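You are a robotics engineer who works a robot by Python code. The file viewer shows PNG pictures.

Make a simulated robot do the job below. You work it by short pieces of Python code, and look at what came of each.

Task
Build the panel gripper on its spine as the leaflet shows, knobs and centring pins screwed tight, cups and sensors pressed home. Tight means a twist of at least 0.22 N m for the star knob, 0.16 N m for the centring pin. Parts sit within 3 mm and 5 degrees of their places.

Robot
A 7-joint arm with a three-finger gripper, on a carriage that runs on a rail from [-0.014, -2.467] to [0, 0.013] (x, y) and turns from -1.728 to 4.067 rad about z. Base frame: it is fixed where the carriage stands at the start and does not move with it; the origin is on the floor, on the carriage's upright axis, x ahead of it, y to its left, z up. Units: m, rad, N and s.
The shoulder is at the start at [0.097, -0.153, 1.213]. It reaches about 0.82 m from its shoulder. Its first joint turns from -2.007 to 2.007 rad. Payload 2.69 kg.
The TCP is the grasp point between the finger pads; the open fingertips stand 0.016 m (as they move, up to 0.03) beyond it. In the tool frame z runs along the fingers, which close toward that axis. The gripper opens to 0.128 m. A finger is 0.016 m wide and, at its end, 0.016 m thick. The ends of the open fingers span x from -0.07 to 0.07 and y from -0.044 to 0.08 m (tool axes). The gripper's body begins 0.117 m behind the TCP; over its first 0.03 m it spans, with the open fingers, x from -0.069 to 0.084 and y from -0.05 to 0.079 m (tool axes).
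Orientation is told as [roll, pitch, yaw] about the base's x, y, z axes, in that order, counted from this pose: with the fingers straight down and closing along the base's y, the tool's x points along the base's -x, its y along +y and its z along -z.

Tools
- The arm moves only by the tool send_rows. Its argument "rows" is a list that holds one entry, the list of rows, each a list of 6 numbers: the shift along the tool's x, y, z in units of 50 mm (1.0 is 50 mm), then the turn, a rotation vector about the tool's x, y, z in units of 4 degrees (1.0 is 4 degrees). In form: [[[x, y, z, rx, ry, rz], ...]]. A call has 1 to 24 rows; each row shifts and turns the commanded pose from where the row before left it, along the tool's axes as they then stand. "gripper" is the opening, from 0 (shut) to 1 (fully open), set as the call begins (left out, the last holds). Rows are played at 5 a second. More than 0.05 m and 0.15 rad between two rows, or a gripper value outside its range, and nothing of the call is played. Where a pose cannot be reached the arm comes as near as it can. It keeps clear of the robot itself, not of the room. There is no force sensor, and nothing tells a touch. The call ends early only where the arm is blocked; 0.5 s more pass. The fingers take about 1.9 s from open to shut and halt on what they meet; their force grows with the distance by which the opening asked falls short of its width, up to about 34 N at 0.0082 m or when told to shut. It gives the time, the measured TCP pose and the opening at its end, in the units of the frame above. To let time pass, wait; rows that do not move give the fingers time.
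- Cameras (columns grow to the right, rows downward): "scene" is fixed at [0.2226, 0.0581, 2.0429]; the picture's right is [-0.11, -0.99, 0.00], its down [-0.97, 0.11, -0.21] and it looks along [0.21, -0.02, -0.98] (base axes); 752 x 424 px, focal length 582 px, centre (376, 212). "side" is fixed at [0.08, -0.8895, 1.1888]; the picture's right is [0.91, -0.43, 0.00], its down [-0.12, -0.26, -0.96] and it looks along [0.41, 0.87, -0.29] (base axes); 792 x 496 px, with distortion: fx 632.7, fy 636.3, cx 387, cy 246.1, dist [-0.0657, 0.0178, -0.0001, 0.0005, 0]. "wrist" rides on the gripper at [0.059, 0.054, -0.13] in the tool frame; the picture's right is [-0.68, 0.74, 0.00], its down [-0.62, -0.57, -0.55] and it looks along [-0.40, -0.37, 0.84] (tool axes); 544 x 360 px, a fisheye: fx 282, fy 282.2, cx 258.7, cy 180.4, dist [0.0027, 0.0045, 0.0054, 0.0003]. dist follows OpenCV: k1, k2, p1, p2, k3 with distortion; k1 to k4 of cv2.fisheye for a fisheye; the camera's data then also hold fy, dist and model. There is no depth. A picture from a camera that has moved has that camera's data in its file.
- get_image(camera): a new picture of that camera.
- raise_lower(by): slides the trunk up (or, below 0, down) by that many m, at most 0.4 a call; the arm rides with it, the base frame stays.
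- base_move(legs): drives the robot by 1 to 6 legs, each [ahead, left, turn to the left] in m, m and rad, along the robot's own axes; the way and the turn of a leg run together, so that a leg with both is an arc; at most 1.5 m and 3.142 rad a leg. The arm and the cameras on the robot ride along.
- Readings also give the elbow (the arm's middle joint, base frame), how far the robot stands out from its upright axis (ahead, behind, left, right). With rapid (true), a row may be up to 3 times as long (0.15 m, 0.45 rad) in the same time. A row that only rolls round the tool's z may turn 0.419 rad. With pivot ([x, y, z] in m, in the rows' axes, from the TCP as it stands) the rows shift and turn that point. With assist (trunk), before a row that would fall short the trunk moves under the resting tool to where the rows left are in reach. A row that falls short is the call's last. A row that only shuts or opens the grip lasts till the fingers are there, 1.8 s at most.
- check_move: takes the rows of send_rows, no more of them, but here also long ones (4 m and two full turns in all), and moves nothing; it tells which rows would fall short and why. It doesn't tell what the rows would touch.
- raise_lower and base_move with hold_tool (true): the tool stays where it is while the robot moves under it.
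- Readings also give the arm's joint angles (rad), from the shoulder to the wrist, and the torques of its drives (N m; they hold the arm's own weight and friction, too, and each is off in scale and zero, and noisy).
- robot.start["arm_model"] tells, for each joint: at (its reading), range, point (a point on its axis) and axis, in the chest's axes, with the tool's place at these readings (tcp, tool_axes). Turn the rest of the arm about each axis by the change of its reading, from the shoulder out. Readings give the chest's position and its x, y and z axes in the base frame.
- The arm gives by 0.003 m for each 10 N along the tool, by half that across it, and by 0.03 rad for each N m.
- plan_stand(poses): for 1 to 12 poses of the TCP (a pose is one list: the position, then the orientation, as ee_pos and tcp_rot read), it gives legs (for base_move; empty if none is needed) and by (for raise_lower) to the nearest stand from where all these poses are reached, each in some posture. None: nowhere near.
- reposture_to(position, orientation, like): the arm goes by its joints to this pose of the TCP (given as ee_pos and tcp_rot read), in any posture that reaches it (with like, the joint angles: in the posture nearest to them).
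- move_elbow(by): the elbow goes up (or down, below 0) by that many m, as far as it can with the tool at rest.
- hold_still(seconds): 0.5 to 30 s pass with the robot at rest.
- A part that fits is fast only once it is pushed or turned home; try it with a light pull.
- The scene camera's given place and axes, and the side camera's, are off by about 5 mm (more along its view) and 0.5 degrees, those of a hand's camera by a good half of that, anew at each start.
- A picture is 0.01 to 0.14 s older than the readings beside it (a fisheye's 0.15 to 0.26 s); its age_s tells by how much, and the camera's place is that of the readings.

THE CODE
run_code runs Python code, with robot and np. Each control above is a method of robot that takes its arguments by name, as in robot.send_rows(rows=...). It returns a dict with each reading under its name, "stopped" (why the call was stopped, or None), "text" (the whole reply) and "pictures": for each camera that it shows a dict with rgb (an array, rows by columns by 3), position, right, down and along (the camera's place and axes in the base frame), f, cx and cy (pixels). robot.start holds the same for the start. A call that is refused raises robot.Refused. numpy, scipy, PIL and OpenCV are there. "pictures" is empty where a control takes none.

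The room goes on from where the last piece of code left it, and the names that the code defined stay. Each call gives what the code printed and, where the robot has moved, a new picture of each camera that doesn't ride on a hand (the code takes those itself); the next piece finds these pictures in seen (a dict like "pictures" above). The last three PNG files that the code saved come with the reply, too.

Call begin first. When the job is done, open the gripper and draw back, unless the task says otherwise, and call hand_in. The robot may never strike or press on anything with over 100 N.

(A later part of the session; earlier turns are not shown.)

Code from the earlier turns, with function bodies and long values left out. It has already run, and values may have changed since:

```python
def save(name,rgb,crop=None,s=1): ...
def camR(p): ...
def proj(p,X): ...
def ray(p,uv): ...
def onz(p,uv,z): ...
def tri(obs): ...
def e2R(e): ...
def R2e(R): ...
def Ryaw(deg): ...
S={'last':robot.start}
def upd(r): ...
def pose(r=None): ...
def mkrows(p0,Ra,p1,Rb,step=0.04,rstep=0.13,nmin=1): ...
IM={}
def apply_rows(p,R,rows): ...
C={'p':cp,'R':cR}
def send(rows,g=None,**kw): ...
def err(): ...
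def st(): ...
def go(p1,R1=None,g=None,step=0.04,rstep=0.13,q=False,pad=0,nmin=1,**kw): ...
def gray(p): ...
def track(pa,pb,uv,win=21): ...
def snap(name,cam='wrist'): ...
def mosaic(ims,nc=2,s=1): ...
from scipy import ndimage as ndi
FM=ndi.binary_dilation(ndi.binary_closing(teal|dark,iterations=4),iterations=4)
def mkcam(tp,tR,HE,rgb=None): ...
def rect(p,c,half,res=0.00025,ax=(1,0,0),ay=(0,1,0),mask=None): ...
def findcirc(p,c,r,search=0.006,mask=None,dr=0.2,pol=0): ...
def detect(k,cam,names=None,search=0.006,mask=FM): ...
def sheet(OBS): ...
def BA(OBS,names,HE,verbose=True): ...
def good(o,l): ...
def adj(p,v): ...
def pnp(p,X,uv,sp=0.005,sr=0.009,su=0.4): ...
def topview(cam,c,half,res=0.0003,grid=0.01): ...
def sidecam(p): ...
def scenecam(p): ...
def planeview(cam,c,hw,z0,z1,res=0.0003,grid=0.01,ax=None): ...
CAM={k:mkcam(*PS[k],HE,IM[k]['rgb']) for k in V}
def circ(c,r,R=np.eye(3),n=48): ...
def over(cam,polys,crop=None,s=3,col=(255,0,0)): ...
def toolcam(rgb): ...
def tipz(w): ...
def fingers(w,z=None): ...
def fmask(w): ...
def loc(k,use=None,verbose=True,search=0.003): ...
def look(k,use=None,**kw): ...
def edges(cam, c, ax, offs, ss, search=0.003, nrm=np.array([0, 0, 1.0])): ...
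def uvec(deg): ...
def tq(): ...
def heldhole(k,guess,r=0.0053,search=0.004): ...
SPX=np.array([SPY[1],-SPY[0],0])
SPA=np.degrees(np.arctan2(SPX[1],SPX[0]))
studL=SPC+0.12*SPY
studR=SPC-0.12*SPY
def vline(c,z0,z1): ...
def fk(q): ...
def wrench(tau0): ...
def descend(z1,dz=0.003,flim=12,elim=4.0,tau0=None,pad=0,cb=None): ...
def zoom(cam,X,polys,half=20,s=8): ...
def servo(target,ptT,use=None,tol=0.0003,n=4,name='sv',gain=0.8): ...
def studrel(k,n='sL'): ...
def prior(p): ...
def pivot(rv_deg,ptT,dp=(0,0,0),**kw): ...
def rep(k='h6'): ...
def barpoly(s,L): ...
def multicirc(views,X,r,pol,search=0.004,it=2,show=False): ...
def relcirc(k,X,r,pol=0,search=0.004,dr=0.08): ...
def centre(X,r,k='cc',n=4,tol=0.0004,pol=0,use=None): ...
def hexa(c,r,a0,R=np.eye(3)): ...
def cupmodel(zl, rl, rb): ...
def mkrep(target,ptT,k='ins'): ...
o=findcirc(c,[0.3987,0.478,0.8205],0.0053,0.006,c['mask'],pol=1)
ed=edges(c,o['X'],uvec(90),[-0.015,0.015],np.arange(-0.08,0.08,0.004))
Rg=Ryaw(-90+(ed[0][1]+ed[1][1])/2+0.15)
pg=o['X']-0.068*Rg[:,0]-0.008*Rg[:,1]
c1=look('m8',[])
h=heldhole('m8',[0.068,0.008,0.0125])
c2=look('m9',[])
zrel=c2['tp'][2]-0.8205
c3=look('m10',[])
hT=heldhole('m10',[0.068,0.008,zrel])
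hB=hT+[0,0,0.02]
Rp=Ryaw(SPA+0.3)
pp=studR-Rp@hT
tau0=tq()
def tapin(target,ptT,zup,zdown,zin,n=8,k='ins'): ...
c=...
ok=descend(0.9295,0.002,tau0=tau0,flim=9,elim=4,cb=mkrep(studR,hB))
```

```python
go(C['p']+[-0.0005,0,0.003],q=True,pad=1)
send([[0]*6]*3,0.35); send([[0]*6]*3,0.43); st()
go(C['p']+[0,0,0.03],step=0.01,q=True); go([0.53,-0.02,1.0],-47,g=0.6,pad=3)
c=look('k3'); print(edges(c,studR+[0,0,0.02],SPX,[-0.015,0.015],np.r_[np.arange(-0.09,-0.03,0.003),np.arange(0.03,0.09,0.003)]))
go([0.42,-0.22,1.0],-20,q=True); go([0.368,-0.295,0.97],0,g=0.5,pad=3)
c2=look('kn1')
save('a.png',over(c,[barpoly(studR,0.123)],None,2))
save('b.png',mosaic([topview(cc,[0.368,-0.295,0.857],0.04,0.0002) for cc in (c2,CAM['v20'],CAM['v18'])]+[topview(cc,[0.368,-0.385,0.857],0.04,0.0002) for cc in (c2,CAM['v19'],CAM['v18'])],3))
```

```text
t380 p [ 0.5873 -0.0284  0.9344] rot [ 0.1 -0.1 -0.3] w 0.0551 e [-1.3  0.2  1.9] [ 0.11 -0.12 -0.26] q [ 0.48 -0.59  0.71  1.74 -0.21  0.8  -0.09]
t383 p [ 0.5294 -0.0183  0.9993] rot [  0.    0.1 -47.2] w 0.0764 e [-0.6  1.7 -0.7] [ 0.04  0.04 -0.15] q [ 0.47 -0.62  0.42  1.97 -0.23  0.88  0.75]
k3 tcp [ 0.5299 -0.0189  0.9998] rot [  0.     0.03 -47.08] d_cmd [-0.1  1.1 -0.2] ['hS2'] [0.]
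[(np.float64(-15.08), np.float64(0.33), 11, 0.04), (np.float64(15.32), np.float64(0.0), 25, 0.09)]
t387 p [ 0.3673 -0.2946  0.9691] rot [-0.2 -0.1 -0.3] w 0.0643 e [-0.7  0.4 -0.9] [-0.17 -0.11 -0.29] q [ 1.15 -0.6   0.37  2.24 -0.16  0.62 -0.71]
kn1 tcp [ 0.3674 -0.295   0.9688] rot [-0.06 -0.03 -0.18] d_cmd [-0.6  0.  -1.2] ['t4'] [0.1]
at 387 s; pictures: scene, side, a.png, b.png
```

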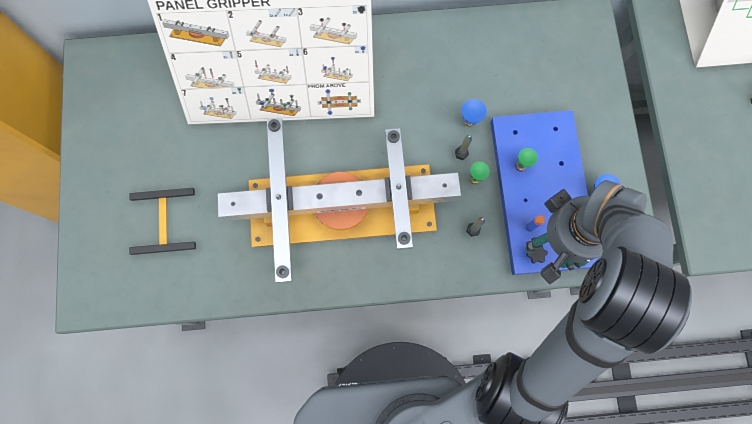

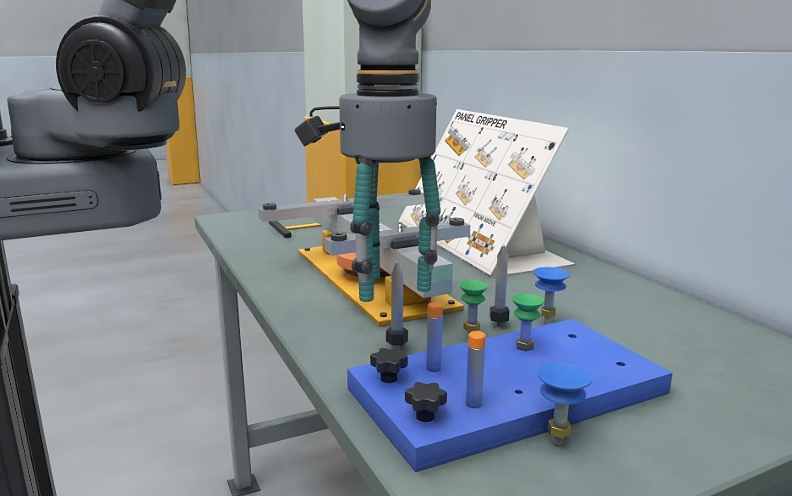

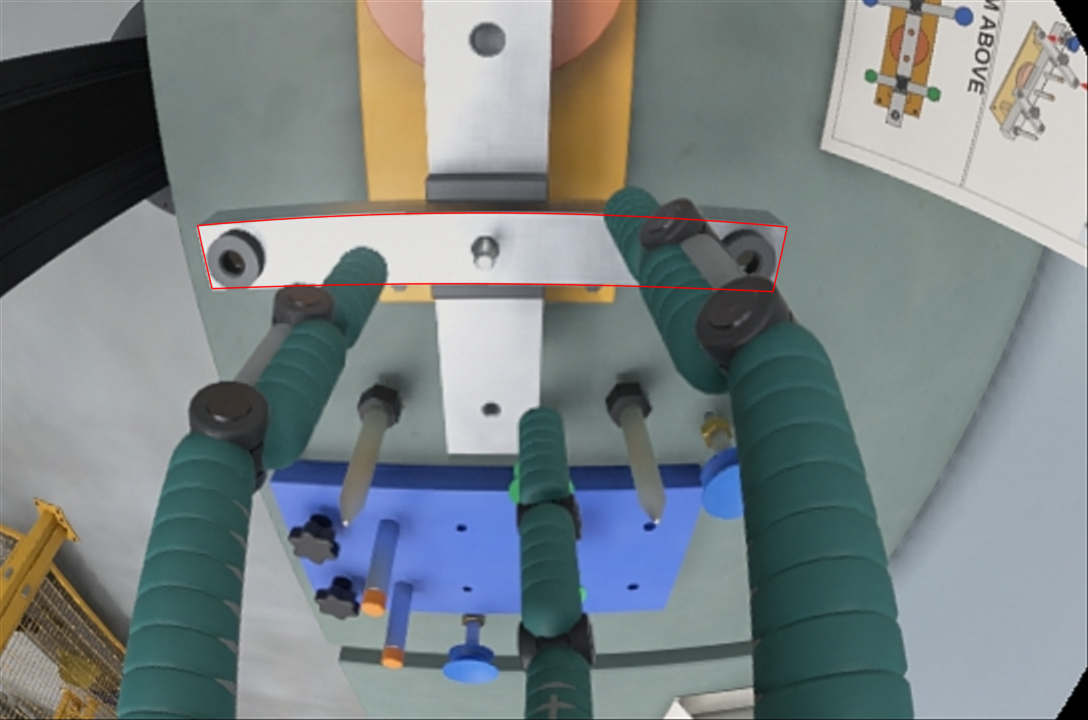

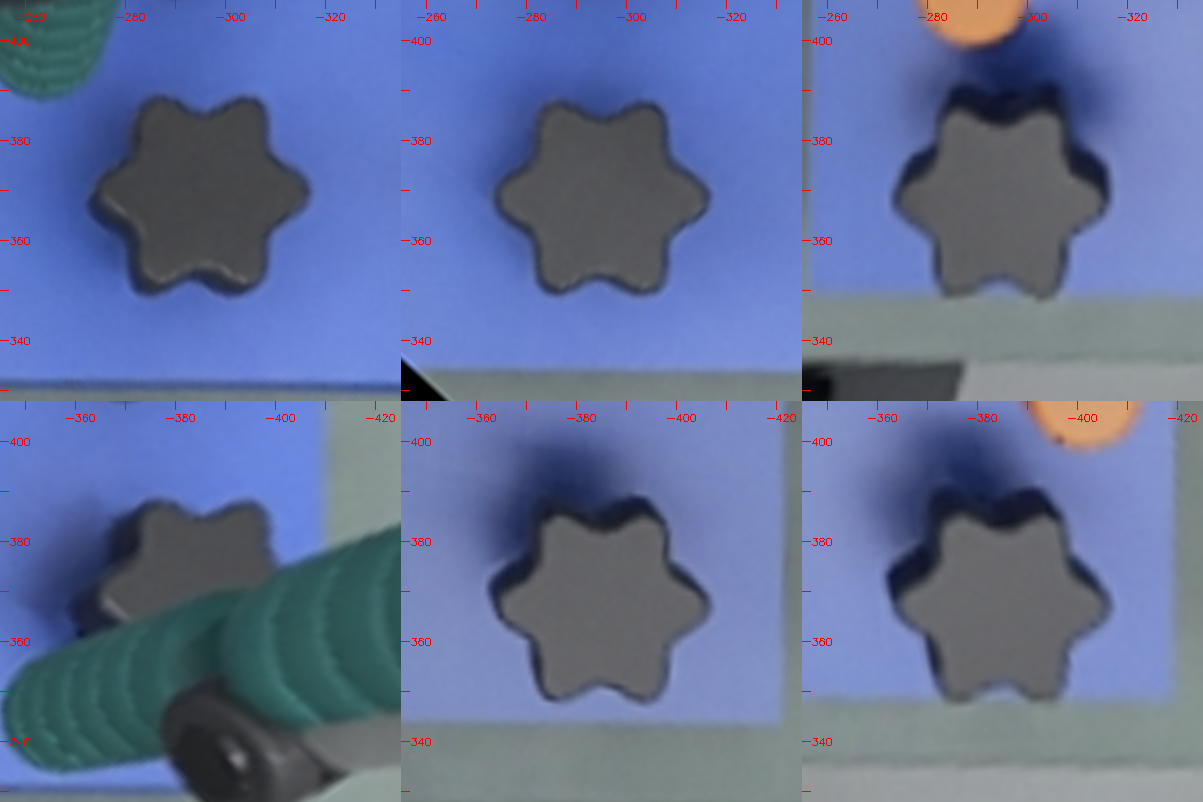

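```python
def star_r(t): return 0.0187+0.0029*np.cos(6*t)+0.0003*np.cos(12*t)
def starpoly(c,a):
    t=np.linspace(0,2*np.pi,145); r=star_r(t-np.radians(a)); return np.array(c)+np.stack([r*np.cos(t),r*np.sin(t),0*t],1)
def findstar(cam,c,search=0.003,mask=None):
    res=0.0002; im,ok,n=rect(cam,c,0.03+search,res,mask=mask)
    f=ndi.gaussian_filter(np.log(im.astype(np.float32)+15),(2,2,0)); gy,gx=np.gradient(f,axis=(0,1))
    t=np.linspace(0,2*np.pi,144,endpoint=False)
    def score(v):
        r=star_r(t-v[2])/res; x=r*np.cos(t); y=r*np.sin(t); tx=np.roll(x,-1)-np.roll(x,1); ty=np.roll(y,-1)-np.roll(y,1); L=np.hypot(tx,ty)
        co=[n+v[1]+y,n+v[0]+x]; w=ndi.map_coordinates(ok.astype(float),co,order=0)
        g=np.stack([ndi.map_coordinates(gx[...,ch],co,order=1)*ty/L-ndi.map_coordinates(gy[...,ch],co,order=1)*tx/L for ch in range(3)],1)
        return (np.sqrt(np.linalg.norm(g,axis=1))*w).sum()/max(w.sum(),30)
    s=int(search/res); cand=[(score([x,y,a]),x,y,a) for x in range(-s,s+1,4) for y in range(-s,s+1,4) for a in np.radians(np.arange(0,60,5))]
    b=max(cand); from scipy.optimize import minimize
    r=minimize(lambda v:-score([v[0],v[1],v[2]/50]),[b[1],b[2],b[3]*50],method='Nelder-Mead',options=dict(initial_simplex=np.array([b[1],b[2],b[3]*50])+np.vstack([np.zeros(3),2*np.eye(3)]),xatol=0.05))
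    return np.array(c)+[r.x[0]*res,r.x[1]*res,0],np.degrees(r.x[2]/50)%60,-r.fun
for k in ['kn1','v20','v18','v23']:
    print(k,findstar(CAM[k],[0.368,-0.295,0.858],mask=CAM[k].get('mask',FM)))
for k in ['v19','v20','v18']:
    print(k,findstar(CAM[k],[0.368,-0.385,0.858],mask=CAM[k].get('mask',FM)))
KA=np.array([0.3683,-0.295,0.858])
go([KA[0],KA[1],0.95],-30,g=0.44,pad=1); go([KA[0],KA[1],0.895],step=0.015,pad=2)
c=look('kn2'); X,a,s=findstar(c,KA,mask=c['mask']); print(X,a,s)
save('a.png',over(c,[starpoly(X,a)]+[np.r_[C['p'][:2],0.886]+P@C['R'].T for P in fingers(0.056)],(150,40,400,260),4))
```

```text
kn1 (array([ 0.3695, -0.2953,  0.858 ]), np.float64(30.51005922851671), np.float64(0.27176000820645113))
v20 (array([ 0.3682, -0.2949,  0.858 ]), np.float64(29.807324932797016), np.float64(0.2805541292924827))
v18 (array([ 0.3678, -0.2945,  0.858 ]), np.float64(30.069861904169557), np.float64(0.29078966707289333))
v23 (array([ 0.368 , -0.2955,  0.858 ]), np.float64(29.99223755437941), np.float64(0.3051783611199742))
v19 (array([ 0.3669, -0.3855,  0.858 ]), np.float64(30.71700717989603), np.float64(0.30986048595259785))
v20 (array([ 0.368 , -0.3852,  0.858 ]), np.float64(30.07209018061846), np.float64(0.2841454432815908))
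v18 (array([ 0.367 , -0.3845,  0.858 ]), np.float64(28.48441347537089), np.float64(0.2930283938943642))
t388 p [ 0.3664 -0.2931  0.9512] rot [  0.1   0.  -30.4] w 0.0564 e [-1.9  1.9  1.2] [ 0.1  -0.06 -0.42] q [ 1.09 -0.5   0.42  2.28 -0.13  0.52 -0.2 ]
t389 p [ 0.3671 -0.2951  0.8959] rot [  0.1   0.1 -30.3] w 0.0564 e [-1.2 -0.1  0.9] [ 0.08  0.02 -0.25] q [ 1.09 -0.5   0.6   2.3  -0.06  0.28 -0.14]
kn2 tcp [ 0.3669 -0.2952  0.8956] rot [  0.07   0.03 -30.13] d_cmd [-1.4 -0.2  0.6] [] []
[ 0.369  -0.2951  0.858 ] 29.397325448280448 0.3200600585339396
at 389 s; pictures: scene, side, a.png
```

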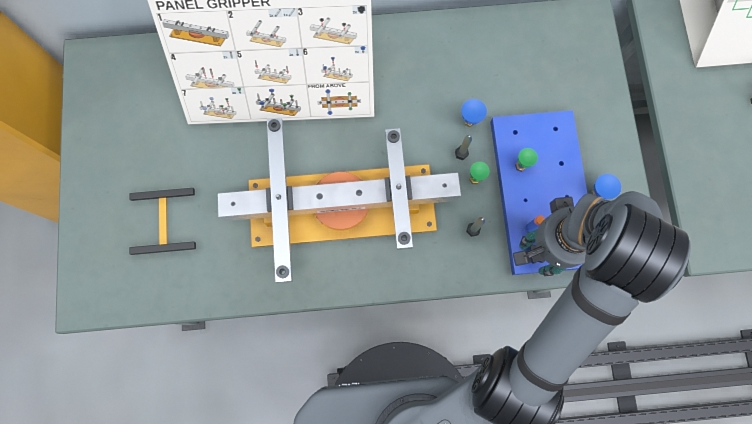

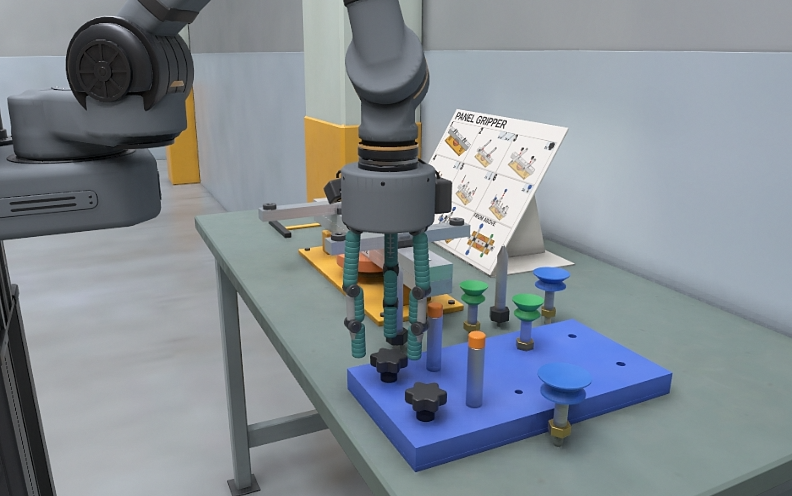

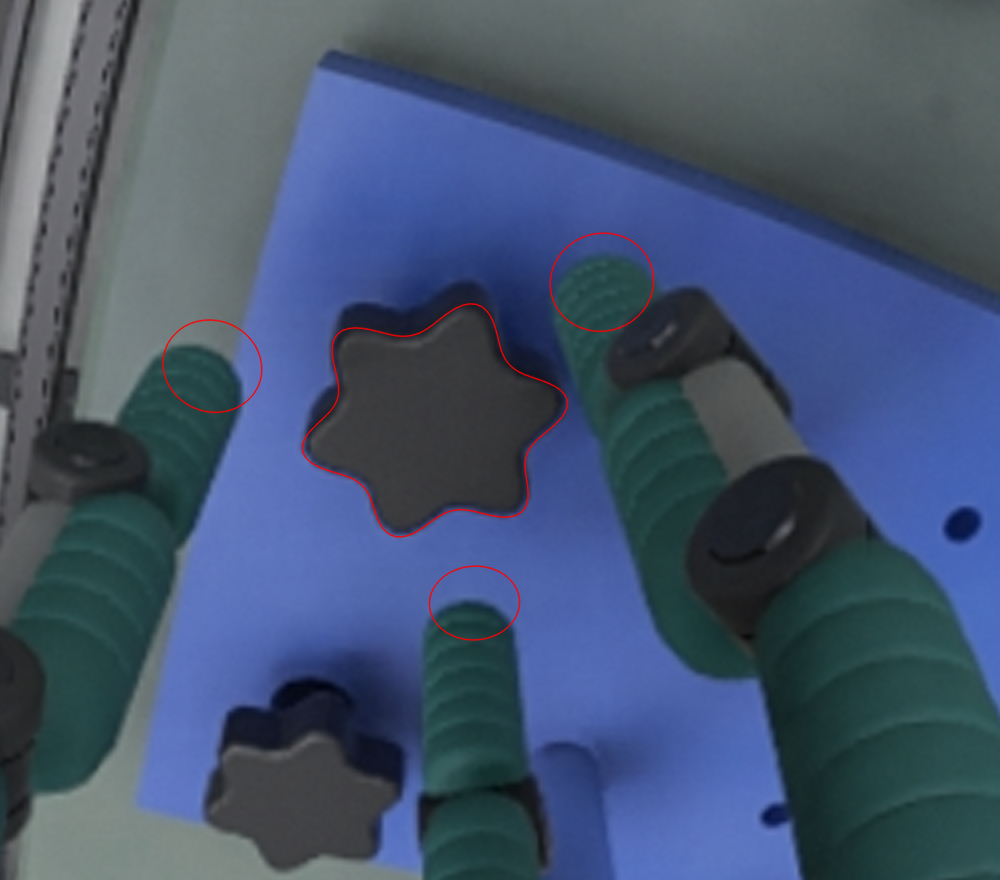

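```python
go([KA[0]+0.0012,KA[1],0.8685],-30.2,step=0.008,pad=2)
c=look('kn3'); print(findstar(c,KA,mask=c['mask'])); tau0=tq()
for g in [0.36,0.31,0.27,0.23,0.15]:
    send([[0]*6]*3,g); st()
c=look('kn4'); zk=c['tp'][2]; print(wrench(tau0))
for i in range(4):
    go(C['p']+[0,0,0.003],q=True); print(wrench(tau0).round(1),err()[0].round(1))
go(C['p']+[0,0,0.02],step=0.008,pad=2)
c=look('kn5'); snap('ks','side')
print(findstar(toolcam(c['rgb']),[0,0,zk-0.858],mask=c['mask']))
save('a.png',mosaic([over(toolcam(IM[k]['rgb']),[circ([0,0,zk-0.858],0.0216)],(200,110,330,230),4) for k in ['kn3','kn4','kn5']],3))
save('b.png',planeview(sidecam(IM['ks']),c['tp'],0.05,0.81,0.92,0.0002))
```

```text
t391 p [ 0.3678 -0.296   0.8698] rot [  0.1   0.1 -30.3] w 0.0564 e [-1.7 -1.   1.3] [ 0.08  0.02 -0.05] q [ 1.09 -0.5   0.7   2.29 -0.04  0.18 -0.12]
kn3 tcp [ 0.3678 -0.2957  0.8692] rot [  0.05   0.04 -30.22] d_cmd [-1.7 -0.7  0.7] ['t5'] [0.]
(array([ 0.3685, -0.2953,  0.858 ]), np.float64(29.331212808879936), np.float64(0.3160625149897333))
t392 p [ 0.3679 -0.2959  0.8698] rot [  0.1   0.  -30.3] w 0.0463 e [-1.6 -0.9  1.3] [ 0.05 -0.03 -0.05] q [ 1.09 -0.5   0.7   2.29 -0.04  0.18 -0.12]
t393 p [ 0.3679 -0.2959  0.8698] rot [  0.1   0.  -30.3] w 0.0392 e [-1.6 -0.9  1.3] [ 0.05 -0.03 -0.05] q [ 1.09 -0.5   0.7   2.29 -0.04  0.18 -0.12]
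t394 p [ 0.3679 -0.2959  0.8698] rot [  0.1   0.  -30.3] w 0.0384 e [-1.6 -0.9  1.3] [ 0.05 -0.03 -0.05] q [ 1.09 -0.5   0.7   2.29 -0.04  0.18 -0.12]
t395 p [ 0.3679 -0.2959  0.8698] rot [  0.1   0.1 -30.3] w 0.0384 e [-1.6 -0.9  1.3] [ 0.08  0.02 -0.05] q [ 1.09 -0.5   0.7   2.29 -0.03  0.18 -0.12]
t396 p [ 0.3679 -0.2959  0.8698] rot [  0.1   0.  -30.3] w 0.0384 e [-1.6 -0.9  1.3] [ 0.05 -0.03 -0.05] q [ 1.09 -0.5   0.7   2.29 -0.03  0.18 -0.12]
kn4 tcp [ 0.3681 -0.2955  0.8693] rot [  0.06   0.02 -30.22] d_cmd [-1.4 -0.5  0.8] ['t5'] [0.]
[ 0.3311 -0.1244  0.9867 -0.0619]
[ 1.1 -0.2 -1.1 -0.1] [-1.3  0.4  0.6]
[ 0.3 -0.1  1.2 -0.1] [-1.5  0.   0.8]
[ 0.3  0.3  2.3 -0. ] [ 0.2 -0.8  1.7]
[ 0.9 -0.  -0.1 -0.1] [ 0.5 -0.8  1.6]
t399 p [ 0.368  -0.2947  0.902 ] rot [  0.1   0.  -30.3] w 0.0384 e [-1.5  0.3  1.5] [ 0.05 -0.03 -0.05] q [ 1.08 -0.48  0.58  2.3  -0.07  0.31 -0.15]
kn5 tcp [ 0.3683 -0.2956  0.9027] rot [  0.07   0.02 -30.23] d_cmd [-1.2 -0.6  2.2] ['t5'] [0.1]
(array([-0.0008,  0.0002,  0.0113]), np.float64(0.3752410601373654), np.float64(0.33188238192335334))
at 399 s; pictures: scene, side, a.png, b.png
```

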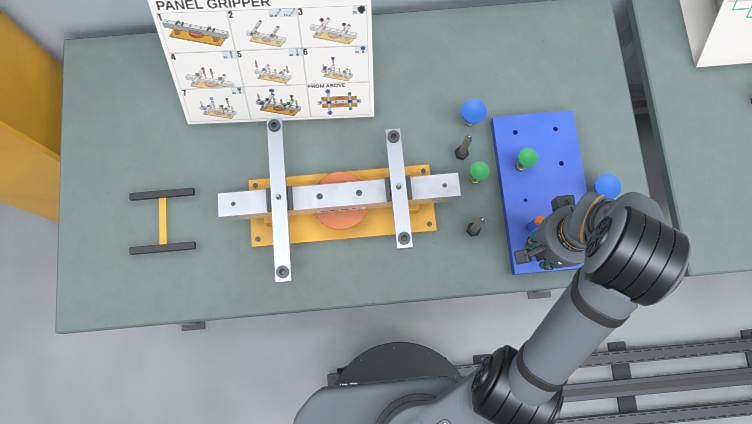

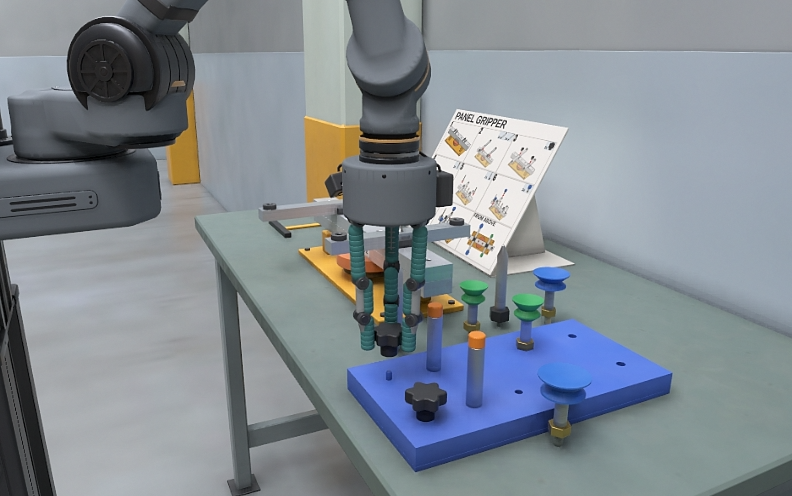

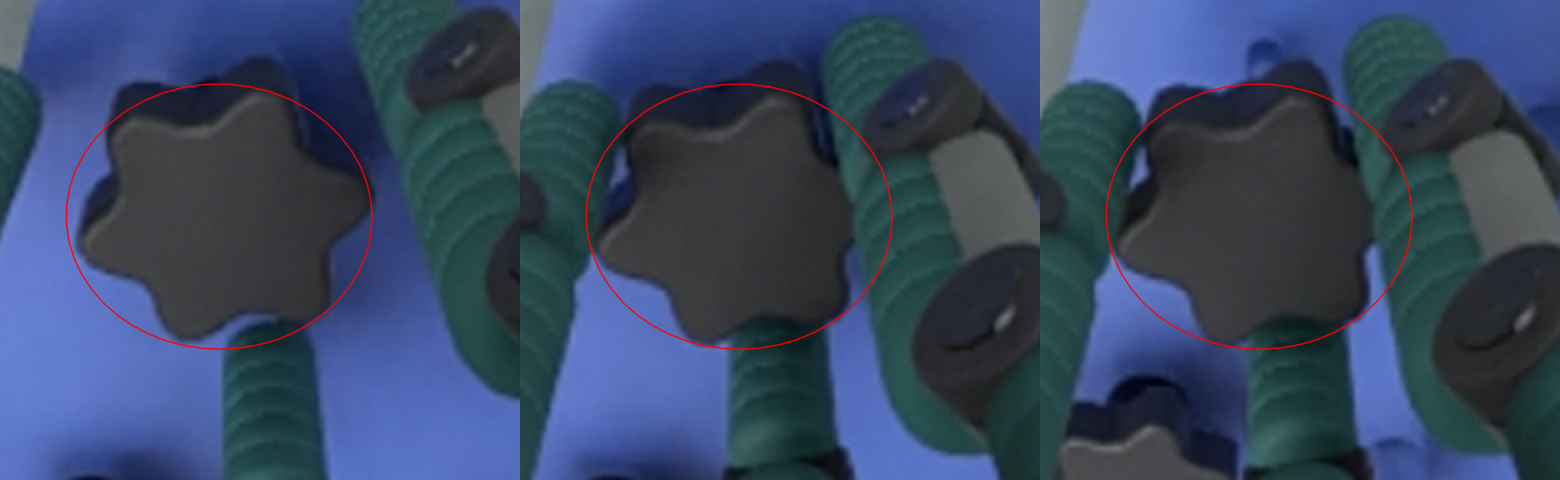

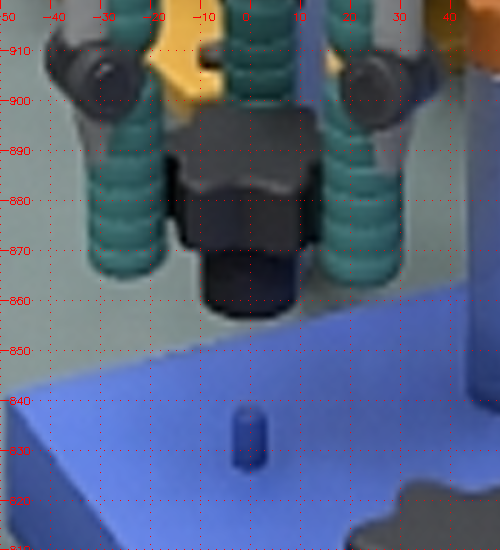

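```python
kB=np.array([0,0,zk-0.8285]); print(kB)
go(np.r_[C['p'][:2],1.02],step=0.025,q=True)
go([0.47,-0.02,1.02],60,q=True); go([studL[0],studL[1],1.02],165,pad=1)
go([studL[0],studL[1],0.982],step=0.012,pad=2)
c=servo(studL,kB,n=5,gain=0.7); c=look('kn6'); tau0=tq()
ok=descend(0.958,0.0015,tau0=tau0,flim=5,elim=3.5,cb=mkrep(studL+[0,0,0.02],kB))
save('a.png',mosaic([CAM[k]['rgb'] for k in ['kn6','ins']],2,1.5))
```

```text
[0.     0.     0.0408]
t407 p [0.5221 0.2191 1.0197] rot [  0.1  -0.1 164.7] w 0.0384 e [ 0.4  0.  -0.3] [-0.1   0.09 -0.27] q [ 0.22 -0.91  0.58  1.57 -0.32  1.16 -2.5 ]
t408 p [0.5221 0.2187 0.9852] rot [  0.    0.1 164.7] w 0.0384 e [ 0.4 -0.4  3.2] [-0.01 -0.06 -0.33] q [ 0.3  -1.01  0.67  1.58 -0.28  1.05 -2.45]
  servo [-1.17  0.93  0.  ] z 0.9437 [  0.02   0.04 164.62]
  servo [-0.19 -0.78  0.  ] z 0.9426 [  0.11   0.07 164.64]
  servo [0.01 0.33 0.  ] z 0.9428 [  0.09   0.07 164.6 ]
  servo [0.96 0.1  0.  ] z 0.9426 [  0.06   0.09 164.6 ]
  servo [-0.08  0.48  0.  ] z 0.9425 [  0.05   0.04 164.63]
kn6 tcp [0.5217 0.2186 0.9833] rot [  0.05   0.04 164.63] d_cmd [ 0.3 -0.9  1.3] ['hS1'] [0.]
z 0.9805 e [-0.3  0.2  0.7] a [-0.1 -0.  -0.3] F [ 0.2  0.2 -0.5] Mz -0.01 w 0.0384
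      rel [-0.13 -0.24 20.28]
z 0.9790 e [-0.2  0.3  2.1] a [-0.1 -0.  -0.3] F [ 0.2  0.2 -0.3] Mz 0.00 w 0.0384
      rel [-0.    0.71 20.01]
z 0.9775 e [-0.3 -0.3  2.6] a [-0.1 -0.  -0.3] F [ 0.2 -0.1  0.3] Mz 0.01 w 0.0384
      rel [-0.08 -0.14 18.63]
z 0.9760 e [ 2.  -0.3  1.1] a [-0.1  0.1 -0.3] F [ 0.3 -0.1 -0.5] Mz -0.01 w 0.0384
      rel [ 0.   -0.14 16.68]
z 0.9745 e [ 1.4 -0.3  1. ] a [-0.1 -0.  -0.3] F [ 0.  -0.  -0.1] Mz 0.04 w 0.0384
      rel [ 1.12  0.64 15.2 ]
z 0.9730 e [ 0.3 -0.8  1.6] a [-0.1 -0.  -0.3] F [0.  0.1 0.2] Mz 0.03 w 0.0384
      rel [ 0.96  0.16 14.2 ]
z 0.9715 e [-0.3  0.2  1.5] a [-0.1 -0.  -0.3] F [ 0.  -0.2  0.2] Mz 0.01 w 0.0384
      rel [ 0.74  0.11 12.66]
z 0.9700 e [-0.5  0.6  2.3] a [-0.1 -0.  -0.3] F [ 0.1  0.4 -0.4] Mz -0.00 w 0.0384
      rel [ 0.62  0.11 11.12]
z 0.9685 e [0.5 0.7 2.6] a [-0.1 -0.  -0.3] F [ 0.  0. -0.] Mz -0.02 w 0.0384
      rel [ 0.64  0.19 10.5 ]
z 0.9670 e [0.1 0.1 3. ] a [-0.  -0.1 -0.3] F [ 0.3  0.6 -1.4] Mz 0.02 w 0.0384
      rel [0.65 0.22 8.38]
z 0.9655 e [ 0.5 -0.5  1.7] a [-0.1  0.1 -0.3] F [-0.2  0.2 -0.6] Mz 0.03 w 0.0384
      rel [-0.06  0.01  6.54]
z 0.9640 e [ 0.5 -0.4  3.2] a [-0.1 -0.  -0.3] F [ 0.2 -1.4  3.1] Mz 0.02 w 0.0384
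      rel [0.55 0.   6.49]
z 0.9625 e [ 0.4 -0.5  4.7] a [-0.1 -0.  -0.3] F [ 0.2 -1.   5.8] Mz -0.03 w 0.0384
      rel [ 0.46 -0.02  6.5 ]
contact
at 417 s; pictures: scene, side, a.png
```

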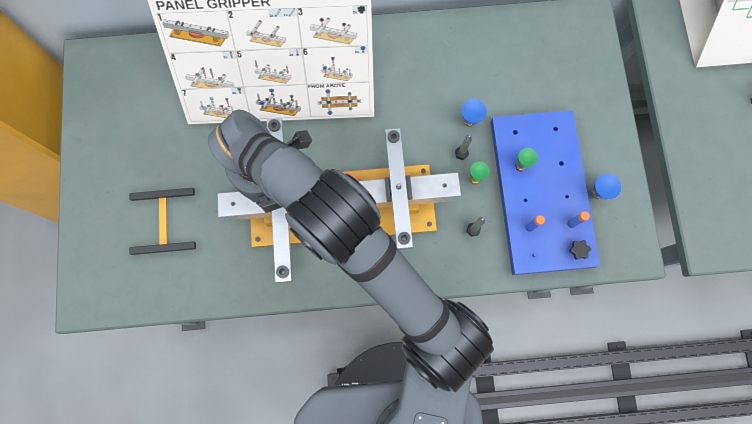

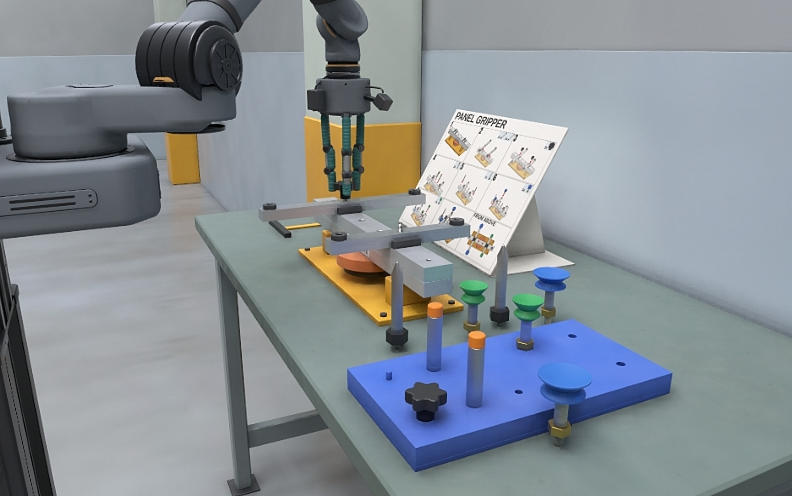

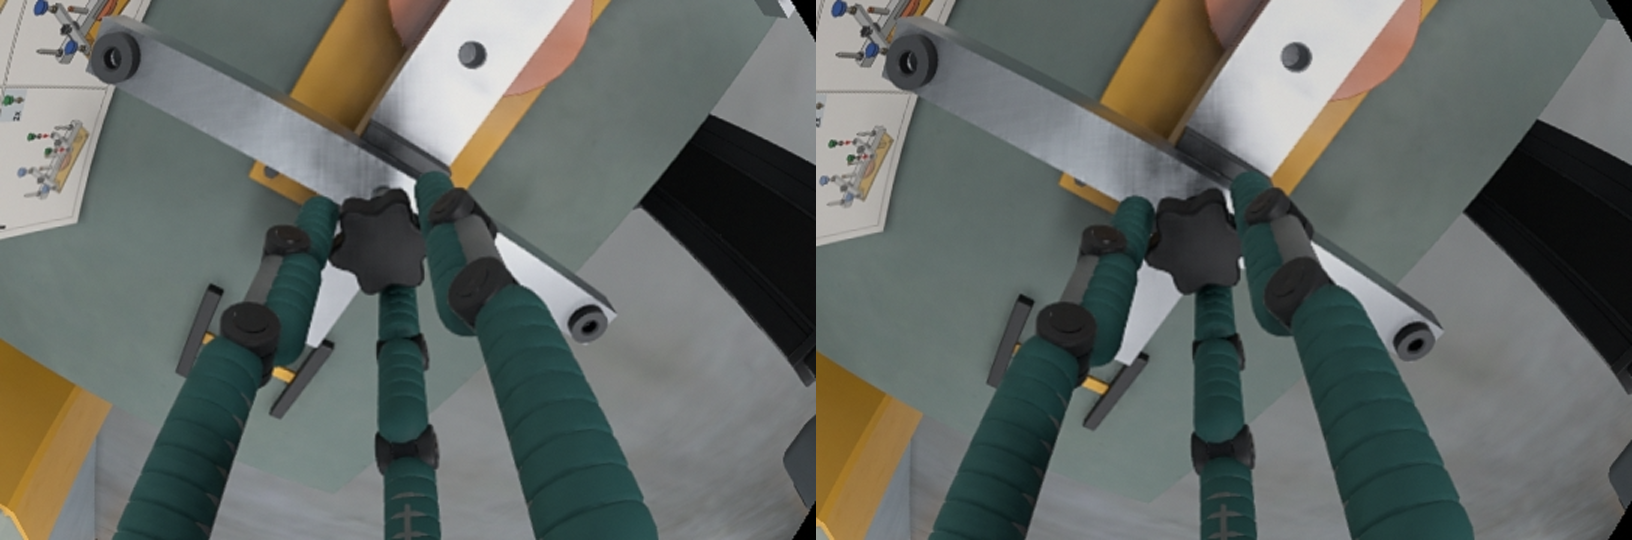

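```python
def yaw(): return np.degrees(R2e(C['R'])[2])
def twist(deg,dz=0.0,g=None,maxstep=20,pad=0):
    n=max(1,int(np.ceil(abs(deg)/maxstep-1e-9)))
    if dz!=0: n=max(n,int(np.ceil(abs(deg)/8.0-1e-9)))
    return send([[0,0,-dz/0.05/n,0,0,deg/4/n]]*n+[[0]*6]*pad,g)
def srep(target,ptT,tag='',k='scr',vis=True):
    e,a=err(); w=wrench(tau0); d=np.full(3,np.nan)
    if vis: c=look(k,verbose=False); d=(c['tp']+c['tR']@ptT-target)*1000
    print(tag,'yaw %.1f q7 %.2f'%(yaw(),S['last']['joint angles'][6]),'rel',d.round(1),'ez %.1f'%e[2],'az %.2f'%a[2],'F',w[:3].round(1),'t7 %.2f'%tq()[6],'w',S['last']['grip_width'])
    return d
seatL=studL+[0,0,0.02]
print(tau0)
for i in range(14):
    twist(20); d=srep(seatL,kB,i)
    if abs(tq()[6])>0.3 or d[2]<1.5: break
    if wrench(tau0)[2]<3.5: go(C['p']-[0,0,0.0007],q=True)
```

```text
[ -0.9   -0.39 -14.14  -4.72  -0.08  -0.03   0.06]
0 yaw 145.0 q7 -2.08 rel [ 0.7 -0.5  6.2] ez 4.7 az -0.44 F [ 0.3 -0.6  4.8] t7 0.04 w 0.0384
1 yaw 125.0 q7 -1.73 rel [ 3.2 -0.2  6.6] ez 4.6 az -0.32 F [-0.1 -0.4  4.8] t7 0.10 w 0.0384
2 yaw 105.0 q7 -1.39 rel [ 2.8 -0.4  6.4] ez 4.5 az 0.08 F [-0.2 -0.5  4.7] t7 0.14 w 0.0384
3 yaw 85.0 q7 -1.04 rel [-0.1 -0.3  5.9] ez 4.5 az 0.03 F [ 0.2 -0.5  4.7] t7 0.09 w 0.0384
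4 yaw 65.0 q7 -0.70 rel [ 0.8 -0.1  6. ] ez 4.4 az -0.03 F [-0.1 -0.2  5.2] t7 0.09 w 0.0384
5 yaw 45.0 q7 -0.34 rel [ 0.4 -0.3  5.7] ez 4.3 az -0.25 F [-0.1 -0.3  5.4] t7 0.12 w 0.0384
6 yaw 25.0 q7 0.00 rel [ 1.2 -0.8  6.5] ez 4.2 az 0.04 F [-0.1 -0.3  6. ] t7 0.13 w 0.0384
7 yaw 5.0 q7 0.35 rel [ 0.2 -0.   5.8] ez 4.2 az -0.13 F [-0.5 -1.1  6.3] t7 0.06 w 0.0384
8 yaw -15.0 q7 0.70 rel [-1.5 -0.4  5.5] ez 3.9 az 0.05 F [ 0.1 -0.5  5.1] t7 0.10 w 0.0384
9 yaw -35.0 q7 1.05 rel [-2.3  0.7  6.1] ez 3.8 az -0.35 F [-0.6 -0.1  5.3] t7 0.13 w 0.0384
10 yaw -55.0 q7 1.40 rel [-2.1  0.5  4.7] ez 3.8 az -0.06 F [-0.7 -0.9  5.7] t7 0.11 w 0.0384
11 yaw -75.0 q7 1.75 rel [-0.2  0.2  5.6] ez 3.7 az -0.06 F [0.1 0.3 2.8] t7 0.09 w 0.0384
12 yaw -95.0 q7 2.09 rel [-2.6  0.5  5.1] ez 4.3 az -0.05 F [-1.8 -0.4  8.6] t7 0.13 w 0.0384
13 yaw -115.0 q7 2.44 rel [-2.   0.2  5.9] ez 4.3 az -0.05 F [-1.8  1.   5.9] t7 0.10 w 0.0384
at 426 s; pictures: scene, side
```

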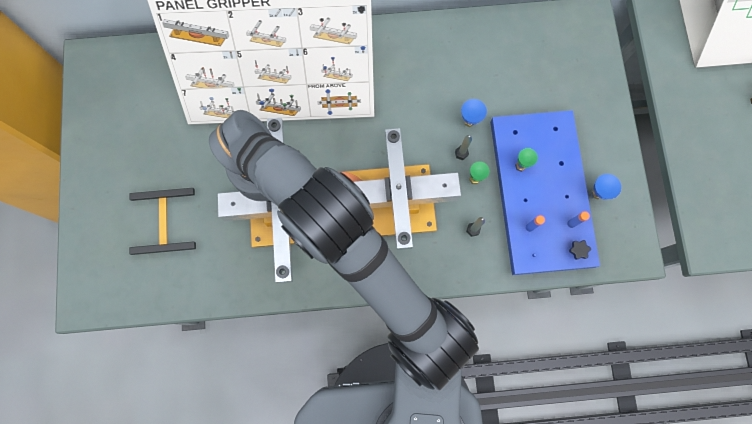

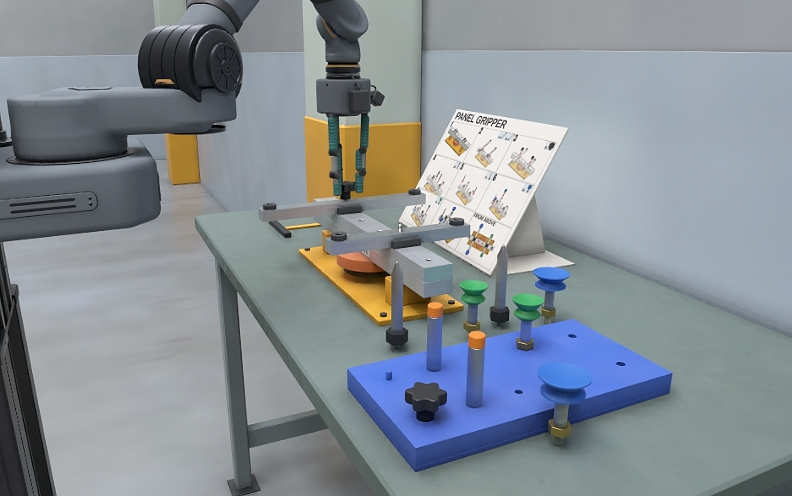

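```python
twist(20); srep(seatL,kB)
zc=C['p'][2]
go(C['p']+[0,0,0.0028],q=True,pad=1); srep(seatL,kB,'eased')
send([[0]*6]*2,0.42); srep(seatL,kB,'open')
def knobmeas(seat,gap,k='km'):
    c=look(k,verbose=False); X,a,s=findstar(c,seat+[0,0,0.0295+gap],0.002,c['mask']); 
    snap(k+'s','side'); return X,a,s
print(knobmeas(seatL,0.005))
twist(-300,pad=1); srep(seatL,kB,'back'); print(knobmeas(seatL,0.005,'km2'))
save('a.png',mosaic([planeview(sidecam(IM[k]),studL,0.05,0.89,0.98,0.0002) for k in ['kms','km2s']],2))
save('b.png',mosaic([over(CAM[k],[starpoly(seatL+[0,0,0.0345],30)],(190,100,340,230),4) for k in ['km','km2']],2))
```

```text
yaw -135.0 q7 2.79 rel [-0.8 -0.4  5. ] ez 4.2 az 0.13 F [-0.1  0.3  6.3] t7 0.14 w 0.0384
eased yaw -135.0 q7 2.78 rel [0.2 0.2 4.8] ez 1.4 az 0.01 F [-1.7 -0.2  1.5] t7 0.05 w 0.0384
open yaw -135.0 q7 2.79 rel [0.6 0.3 5.2] ez 1.3 az -0.22 F [0.2 0.1 1.2] t7 0.01 w 0.0533
(array([0.5223, 0.2191, 0.9544]), np.float64(44.972396921825904), np.float64(0.33286457599083225))
back yaw 165.0 q7 -2.44 rel [ 0.3 -1.1  6.5] ez 2.4 az -0.05 F [-0.   0.1  0.5] t7 0.10 w 0.0533
(array([0.5216, 0.219 , 0.9544]), np.float64(44.31463636325338), np.float64(0.36638743544592034))
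at 432 s; pictures: scene, side, a.png, b.png
```

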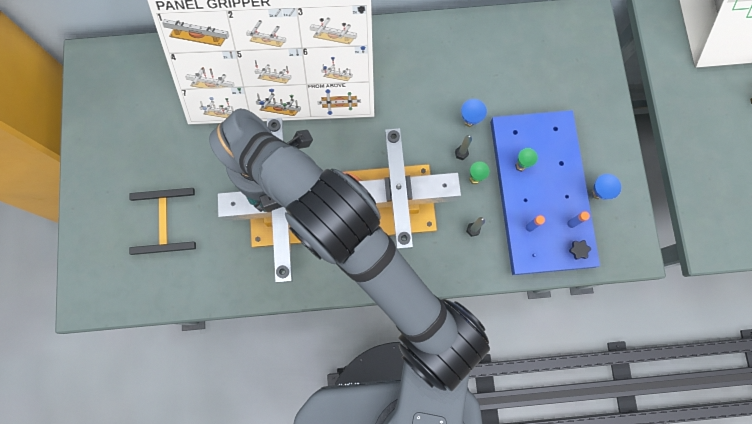

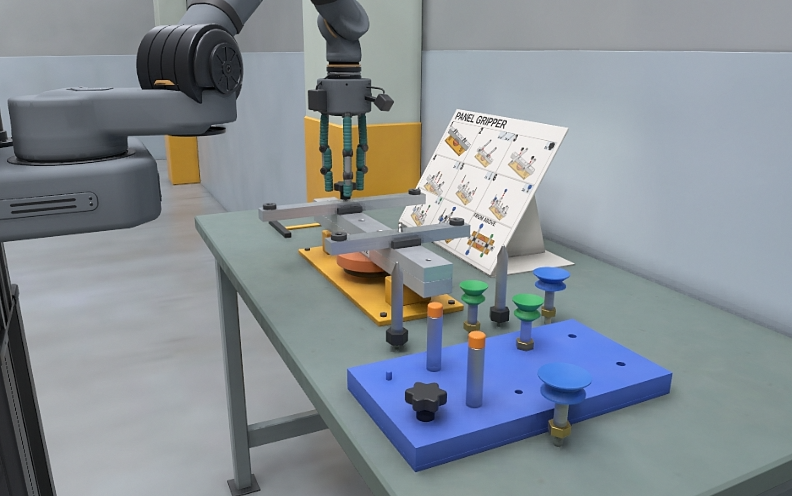

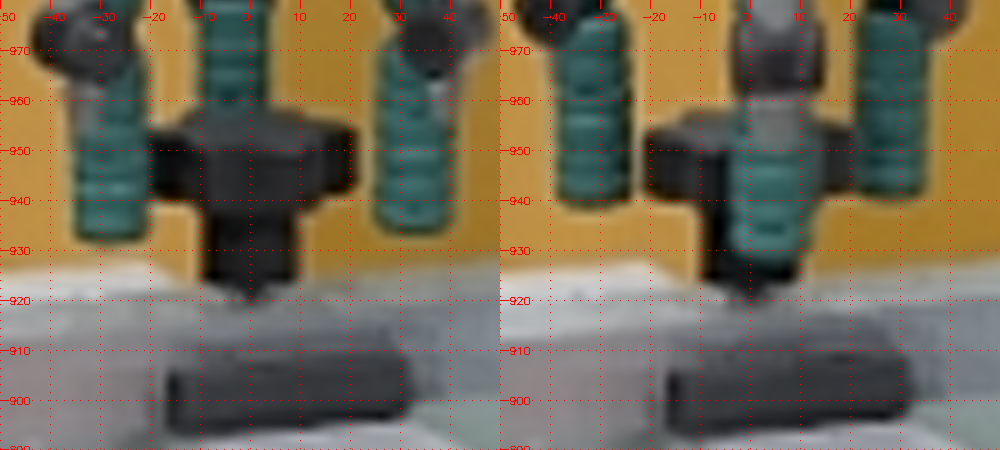

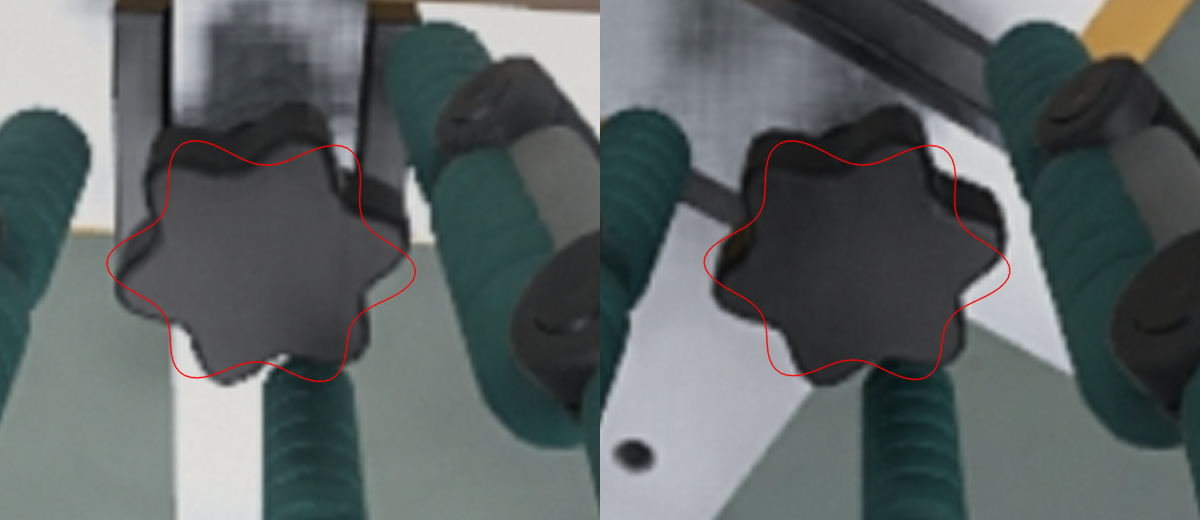

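```python
def stroke(total,g,step=15,pitch=0.00125,lim=0.24,verbose=True):
    send([[0]*6]*3,g); w0=S['last']['grip_width']; z0=S['last']['ee_pos'][2]; T=[];W=[];done=0;hit=False
    while done<total-1e-6:
        s=min(step,total-done); twist(s,-pitch*s/360); done+=s; T.append(tq()[6]); W.append(S['last']['grip_width'])
        if T[-1]>lim or W[-1]>w0+0.0012 or S['last']['stopped']: hit=True; break
    if verbose: print('stroke %.0f'%done,'dz %.2f'%((S['last']['ee_pos'][2]-z0)*1000),'z %.4f'%S['last']['ee_pos'][2],'ez %.1f'%err()[0][2],'Fz %.1f'%wrench(tau0)[2],'w',w0,max(W),'t7',np.round(T,2))
    return done,hit
go(C['p']-[0,0,0.001],q=True)
for s_ in range(3):
    done,hit=stroke(300,0.28)
    if hit: break
    send([[0]*6]*2,0.42); twist(-300,pad=1); X,a,s=knobmeas(seatL,0.004-0.001*s_,'km%d'%s_); print('  knob',X,'%.1f'%a,'fingers %.1f'%((yaw()+120)%60))
save('a.png',mosaic([planeview(sidecam(IM[k]),studL,0.04,0.89,0.98,0.0002) for k in ['km0s','km1s','km2s']],3))
```

```text
stroke 300 dz -0.10 z 0.9655 ez 2.9 Fz -2.0 w 0.0387 0.0389 t7 [0.07 0.09 0.02 0.1  0.05 0.09 0.11 0.13 0.12 0.03 0.12 0.1  0.07 0.08 0.1  0.1  0.09 0.14 0.1  0.08]
  knob [0.5219 0.2184 0.9534] 45.3 fingers 45.0
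stroke 300 dz 0.50 z 0.9656 ez 4.1 Fz -2.5 w 0.0394 0.0394 t7 [ 0.11  0.11  0.09 -0.04  0.17  0.12  0.1   0.11  0.09  0.08  0.03  0.09  0.05  0.11  0.15  0.08  0.15  0.11  0.12  0.1 ]
  knob [0.5219 0.2186 0.9524] 46.1 fingers 45.0
stroke 300 dz -0.20 z 0.9630 ez 2.5 Fz -4.2 w 0.0385 0.0385 t7 [0.11 0.05 0.11 0.1  0.05 0.12 0.1  0.13 0.02 0.1  0.08 0.14 0.09 0.06 0.1  0.05 0.11 0.08 0.11 0.12]
  knob [0.5191 0.2183 0.9514] 48.2 fingers 45.0
at 497 s; pictures: scene, side, a.png
```

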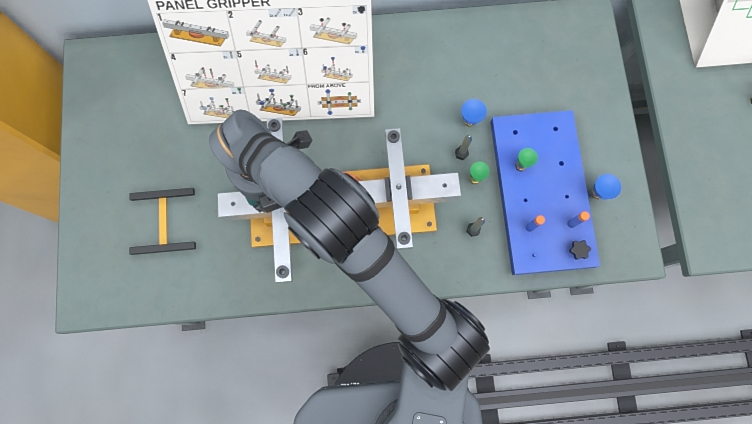

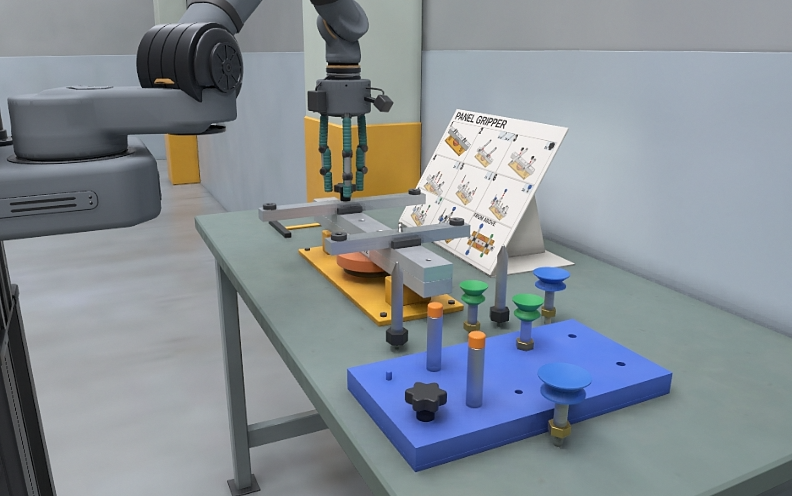

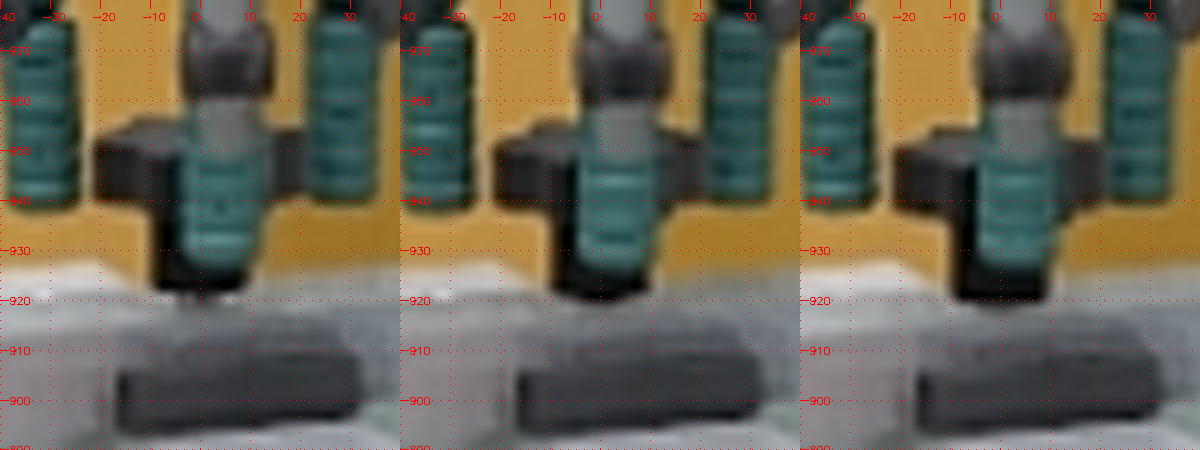

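```python
go(C['p']-[0,0,0.001],q=True)
for s_ in range(3):
    done,hit=stroke(300,0.28,step=8)
    if hit: break
    send([[0]*6]*2,0.42); twist(-300,pad=1); X,a,s=knobmeas(seatL,0.001,'km%d'%s_); print('  knob',X,'%.1f'%a,'fingers %.1f'%((yaw()+120)%60))
srep(seatL,kB); snap('ks','side')
save('a.png',planeview(sidecam(IM['ks']),studL,0.04,0.89,0.98,0.0002))
```

```text
stroke 288 dz 0.00 z 0.9630 ez 4.5 Fz -2.6 w 0.0388 0.0388 t7 [0.07 0.08 0.05 0.11 0.01 0.16 0.09 0.05 0.16 0.07 0.12 0.08 0.12 0.09 0.08 0.11 0.08 0.09 0.14 0.1  0.14 0.12 0.05 0.11 0.08 0.08 0.08 0.06 0.07 0.15 0.17
 0.19 0.23 0.22 0.24 0.38]
 yaw -123.0 q7 2.59 rel [0.2 1.  3.3] ez 4.5 az 0.39 F [-1.  -0.8 -2.6] t7 0.38 w 0.0388
at 519 s; pictures: scene, side, a.png
```

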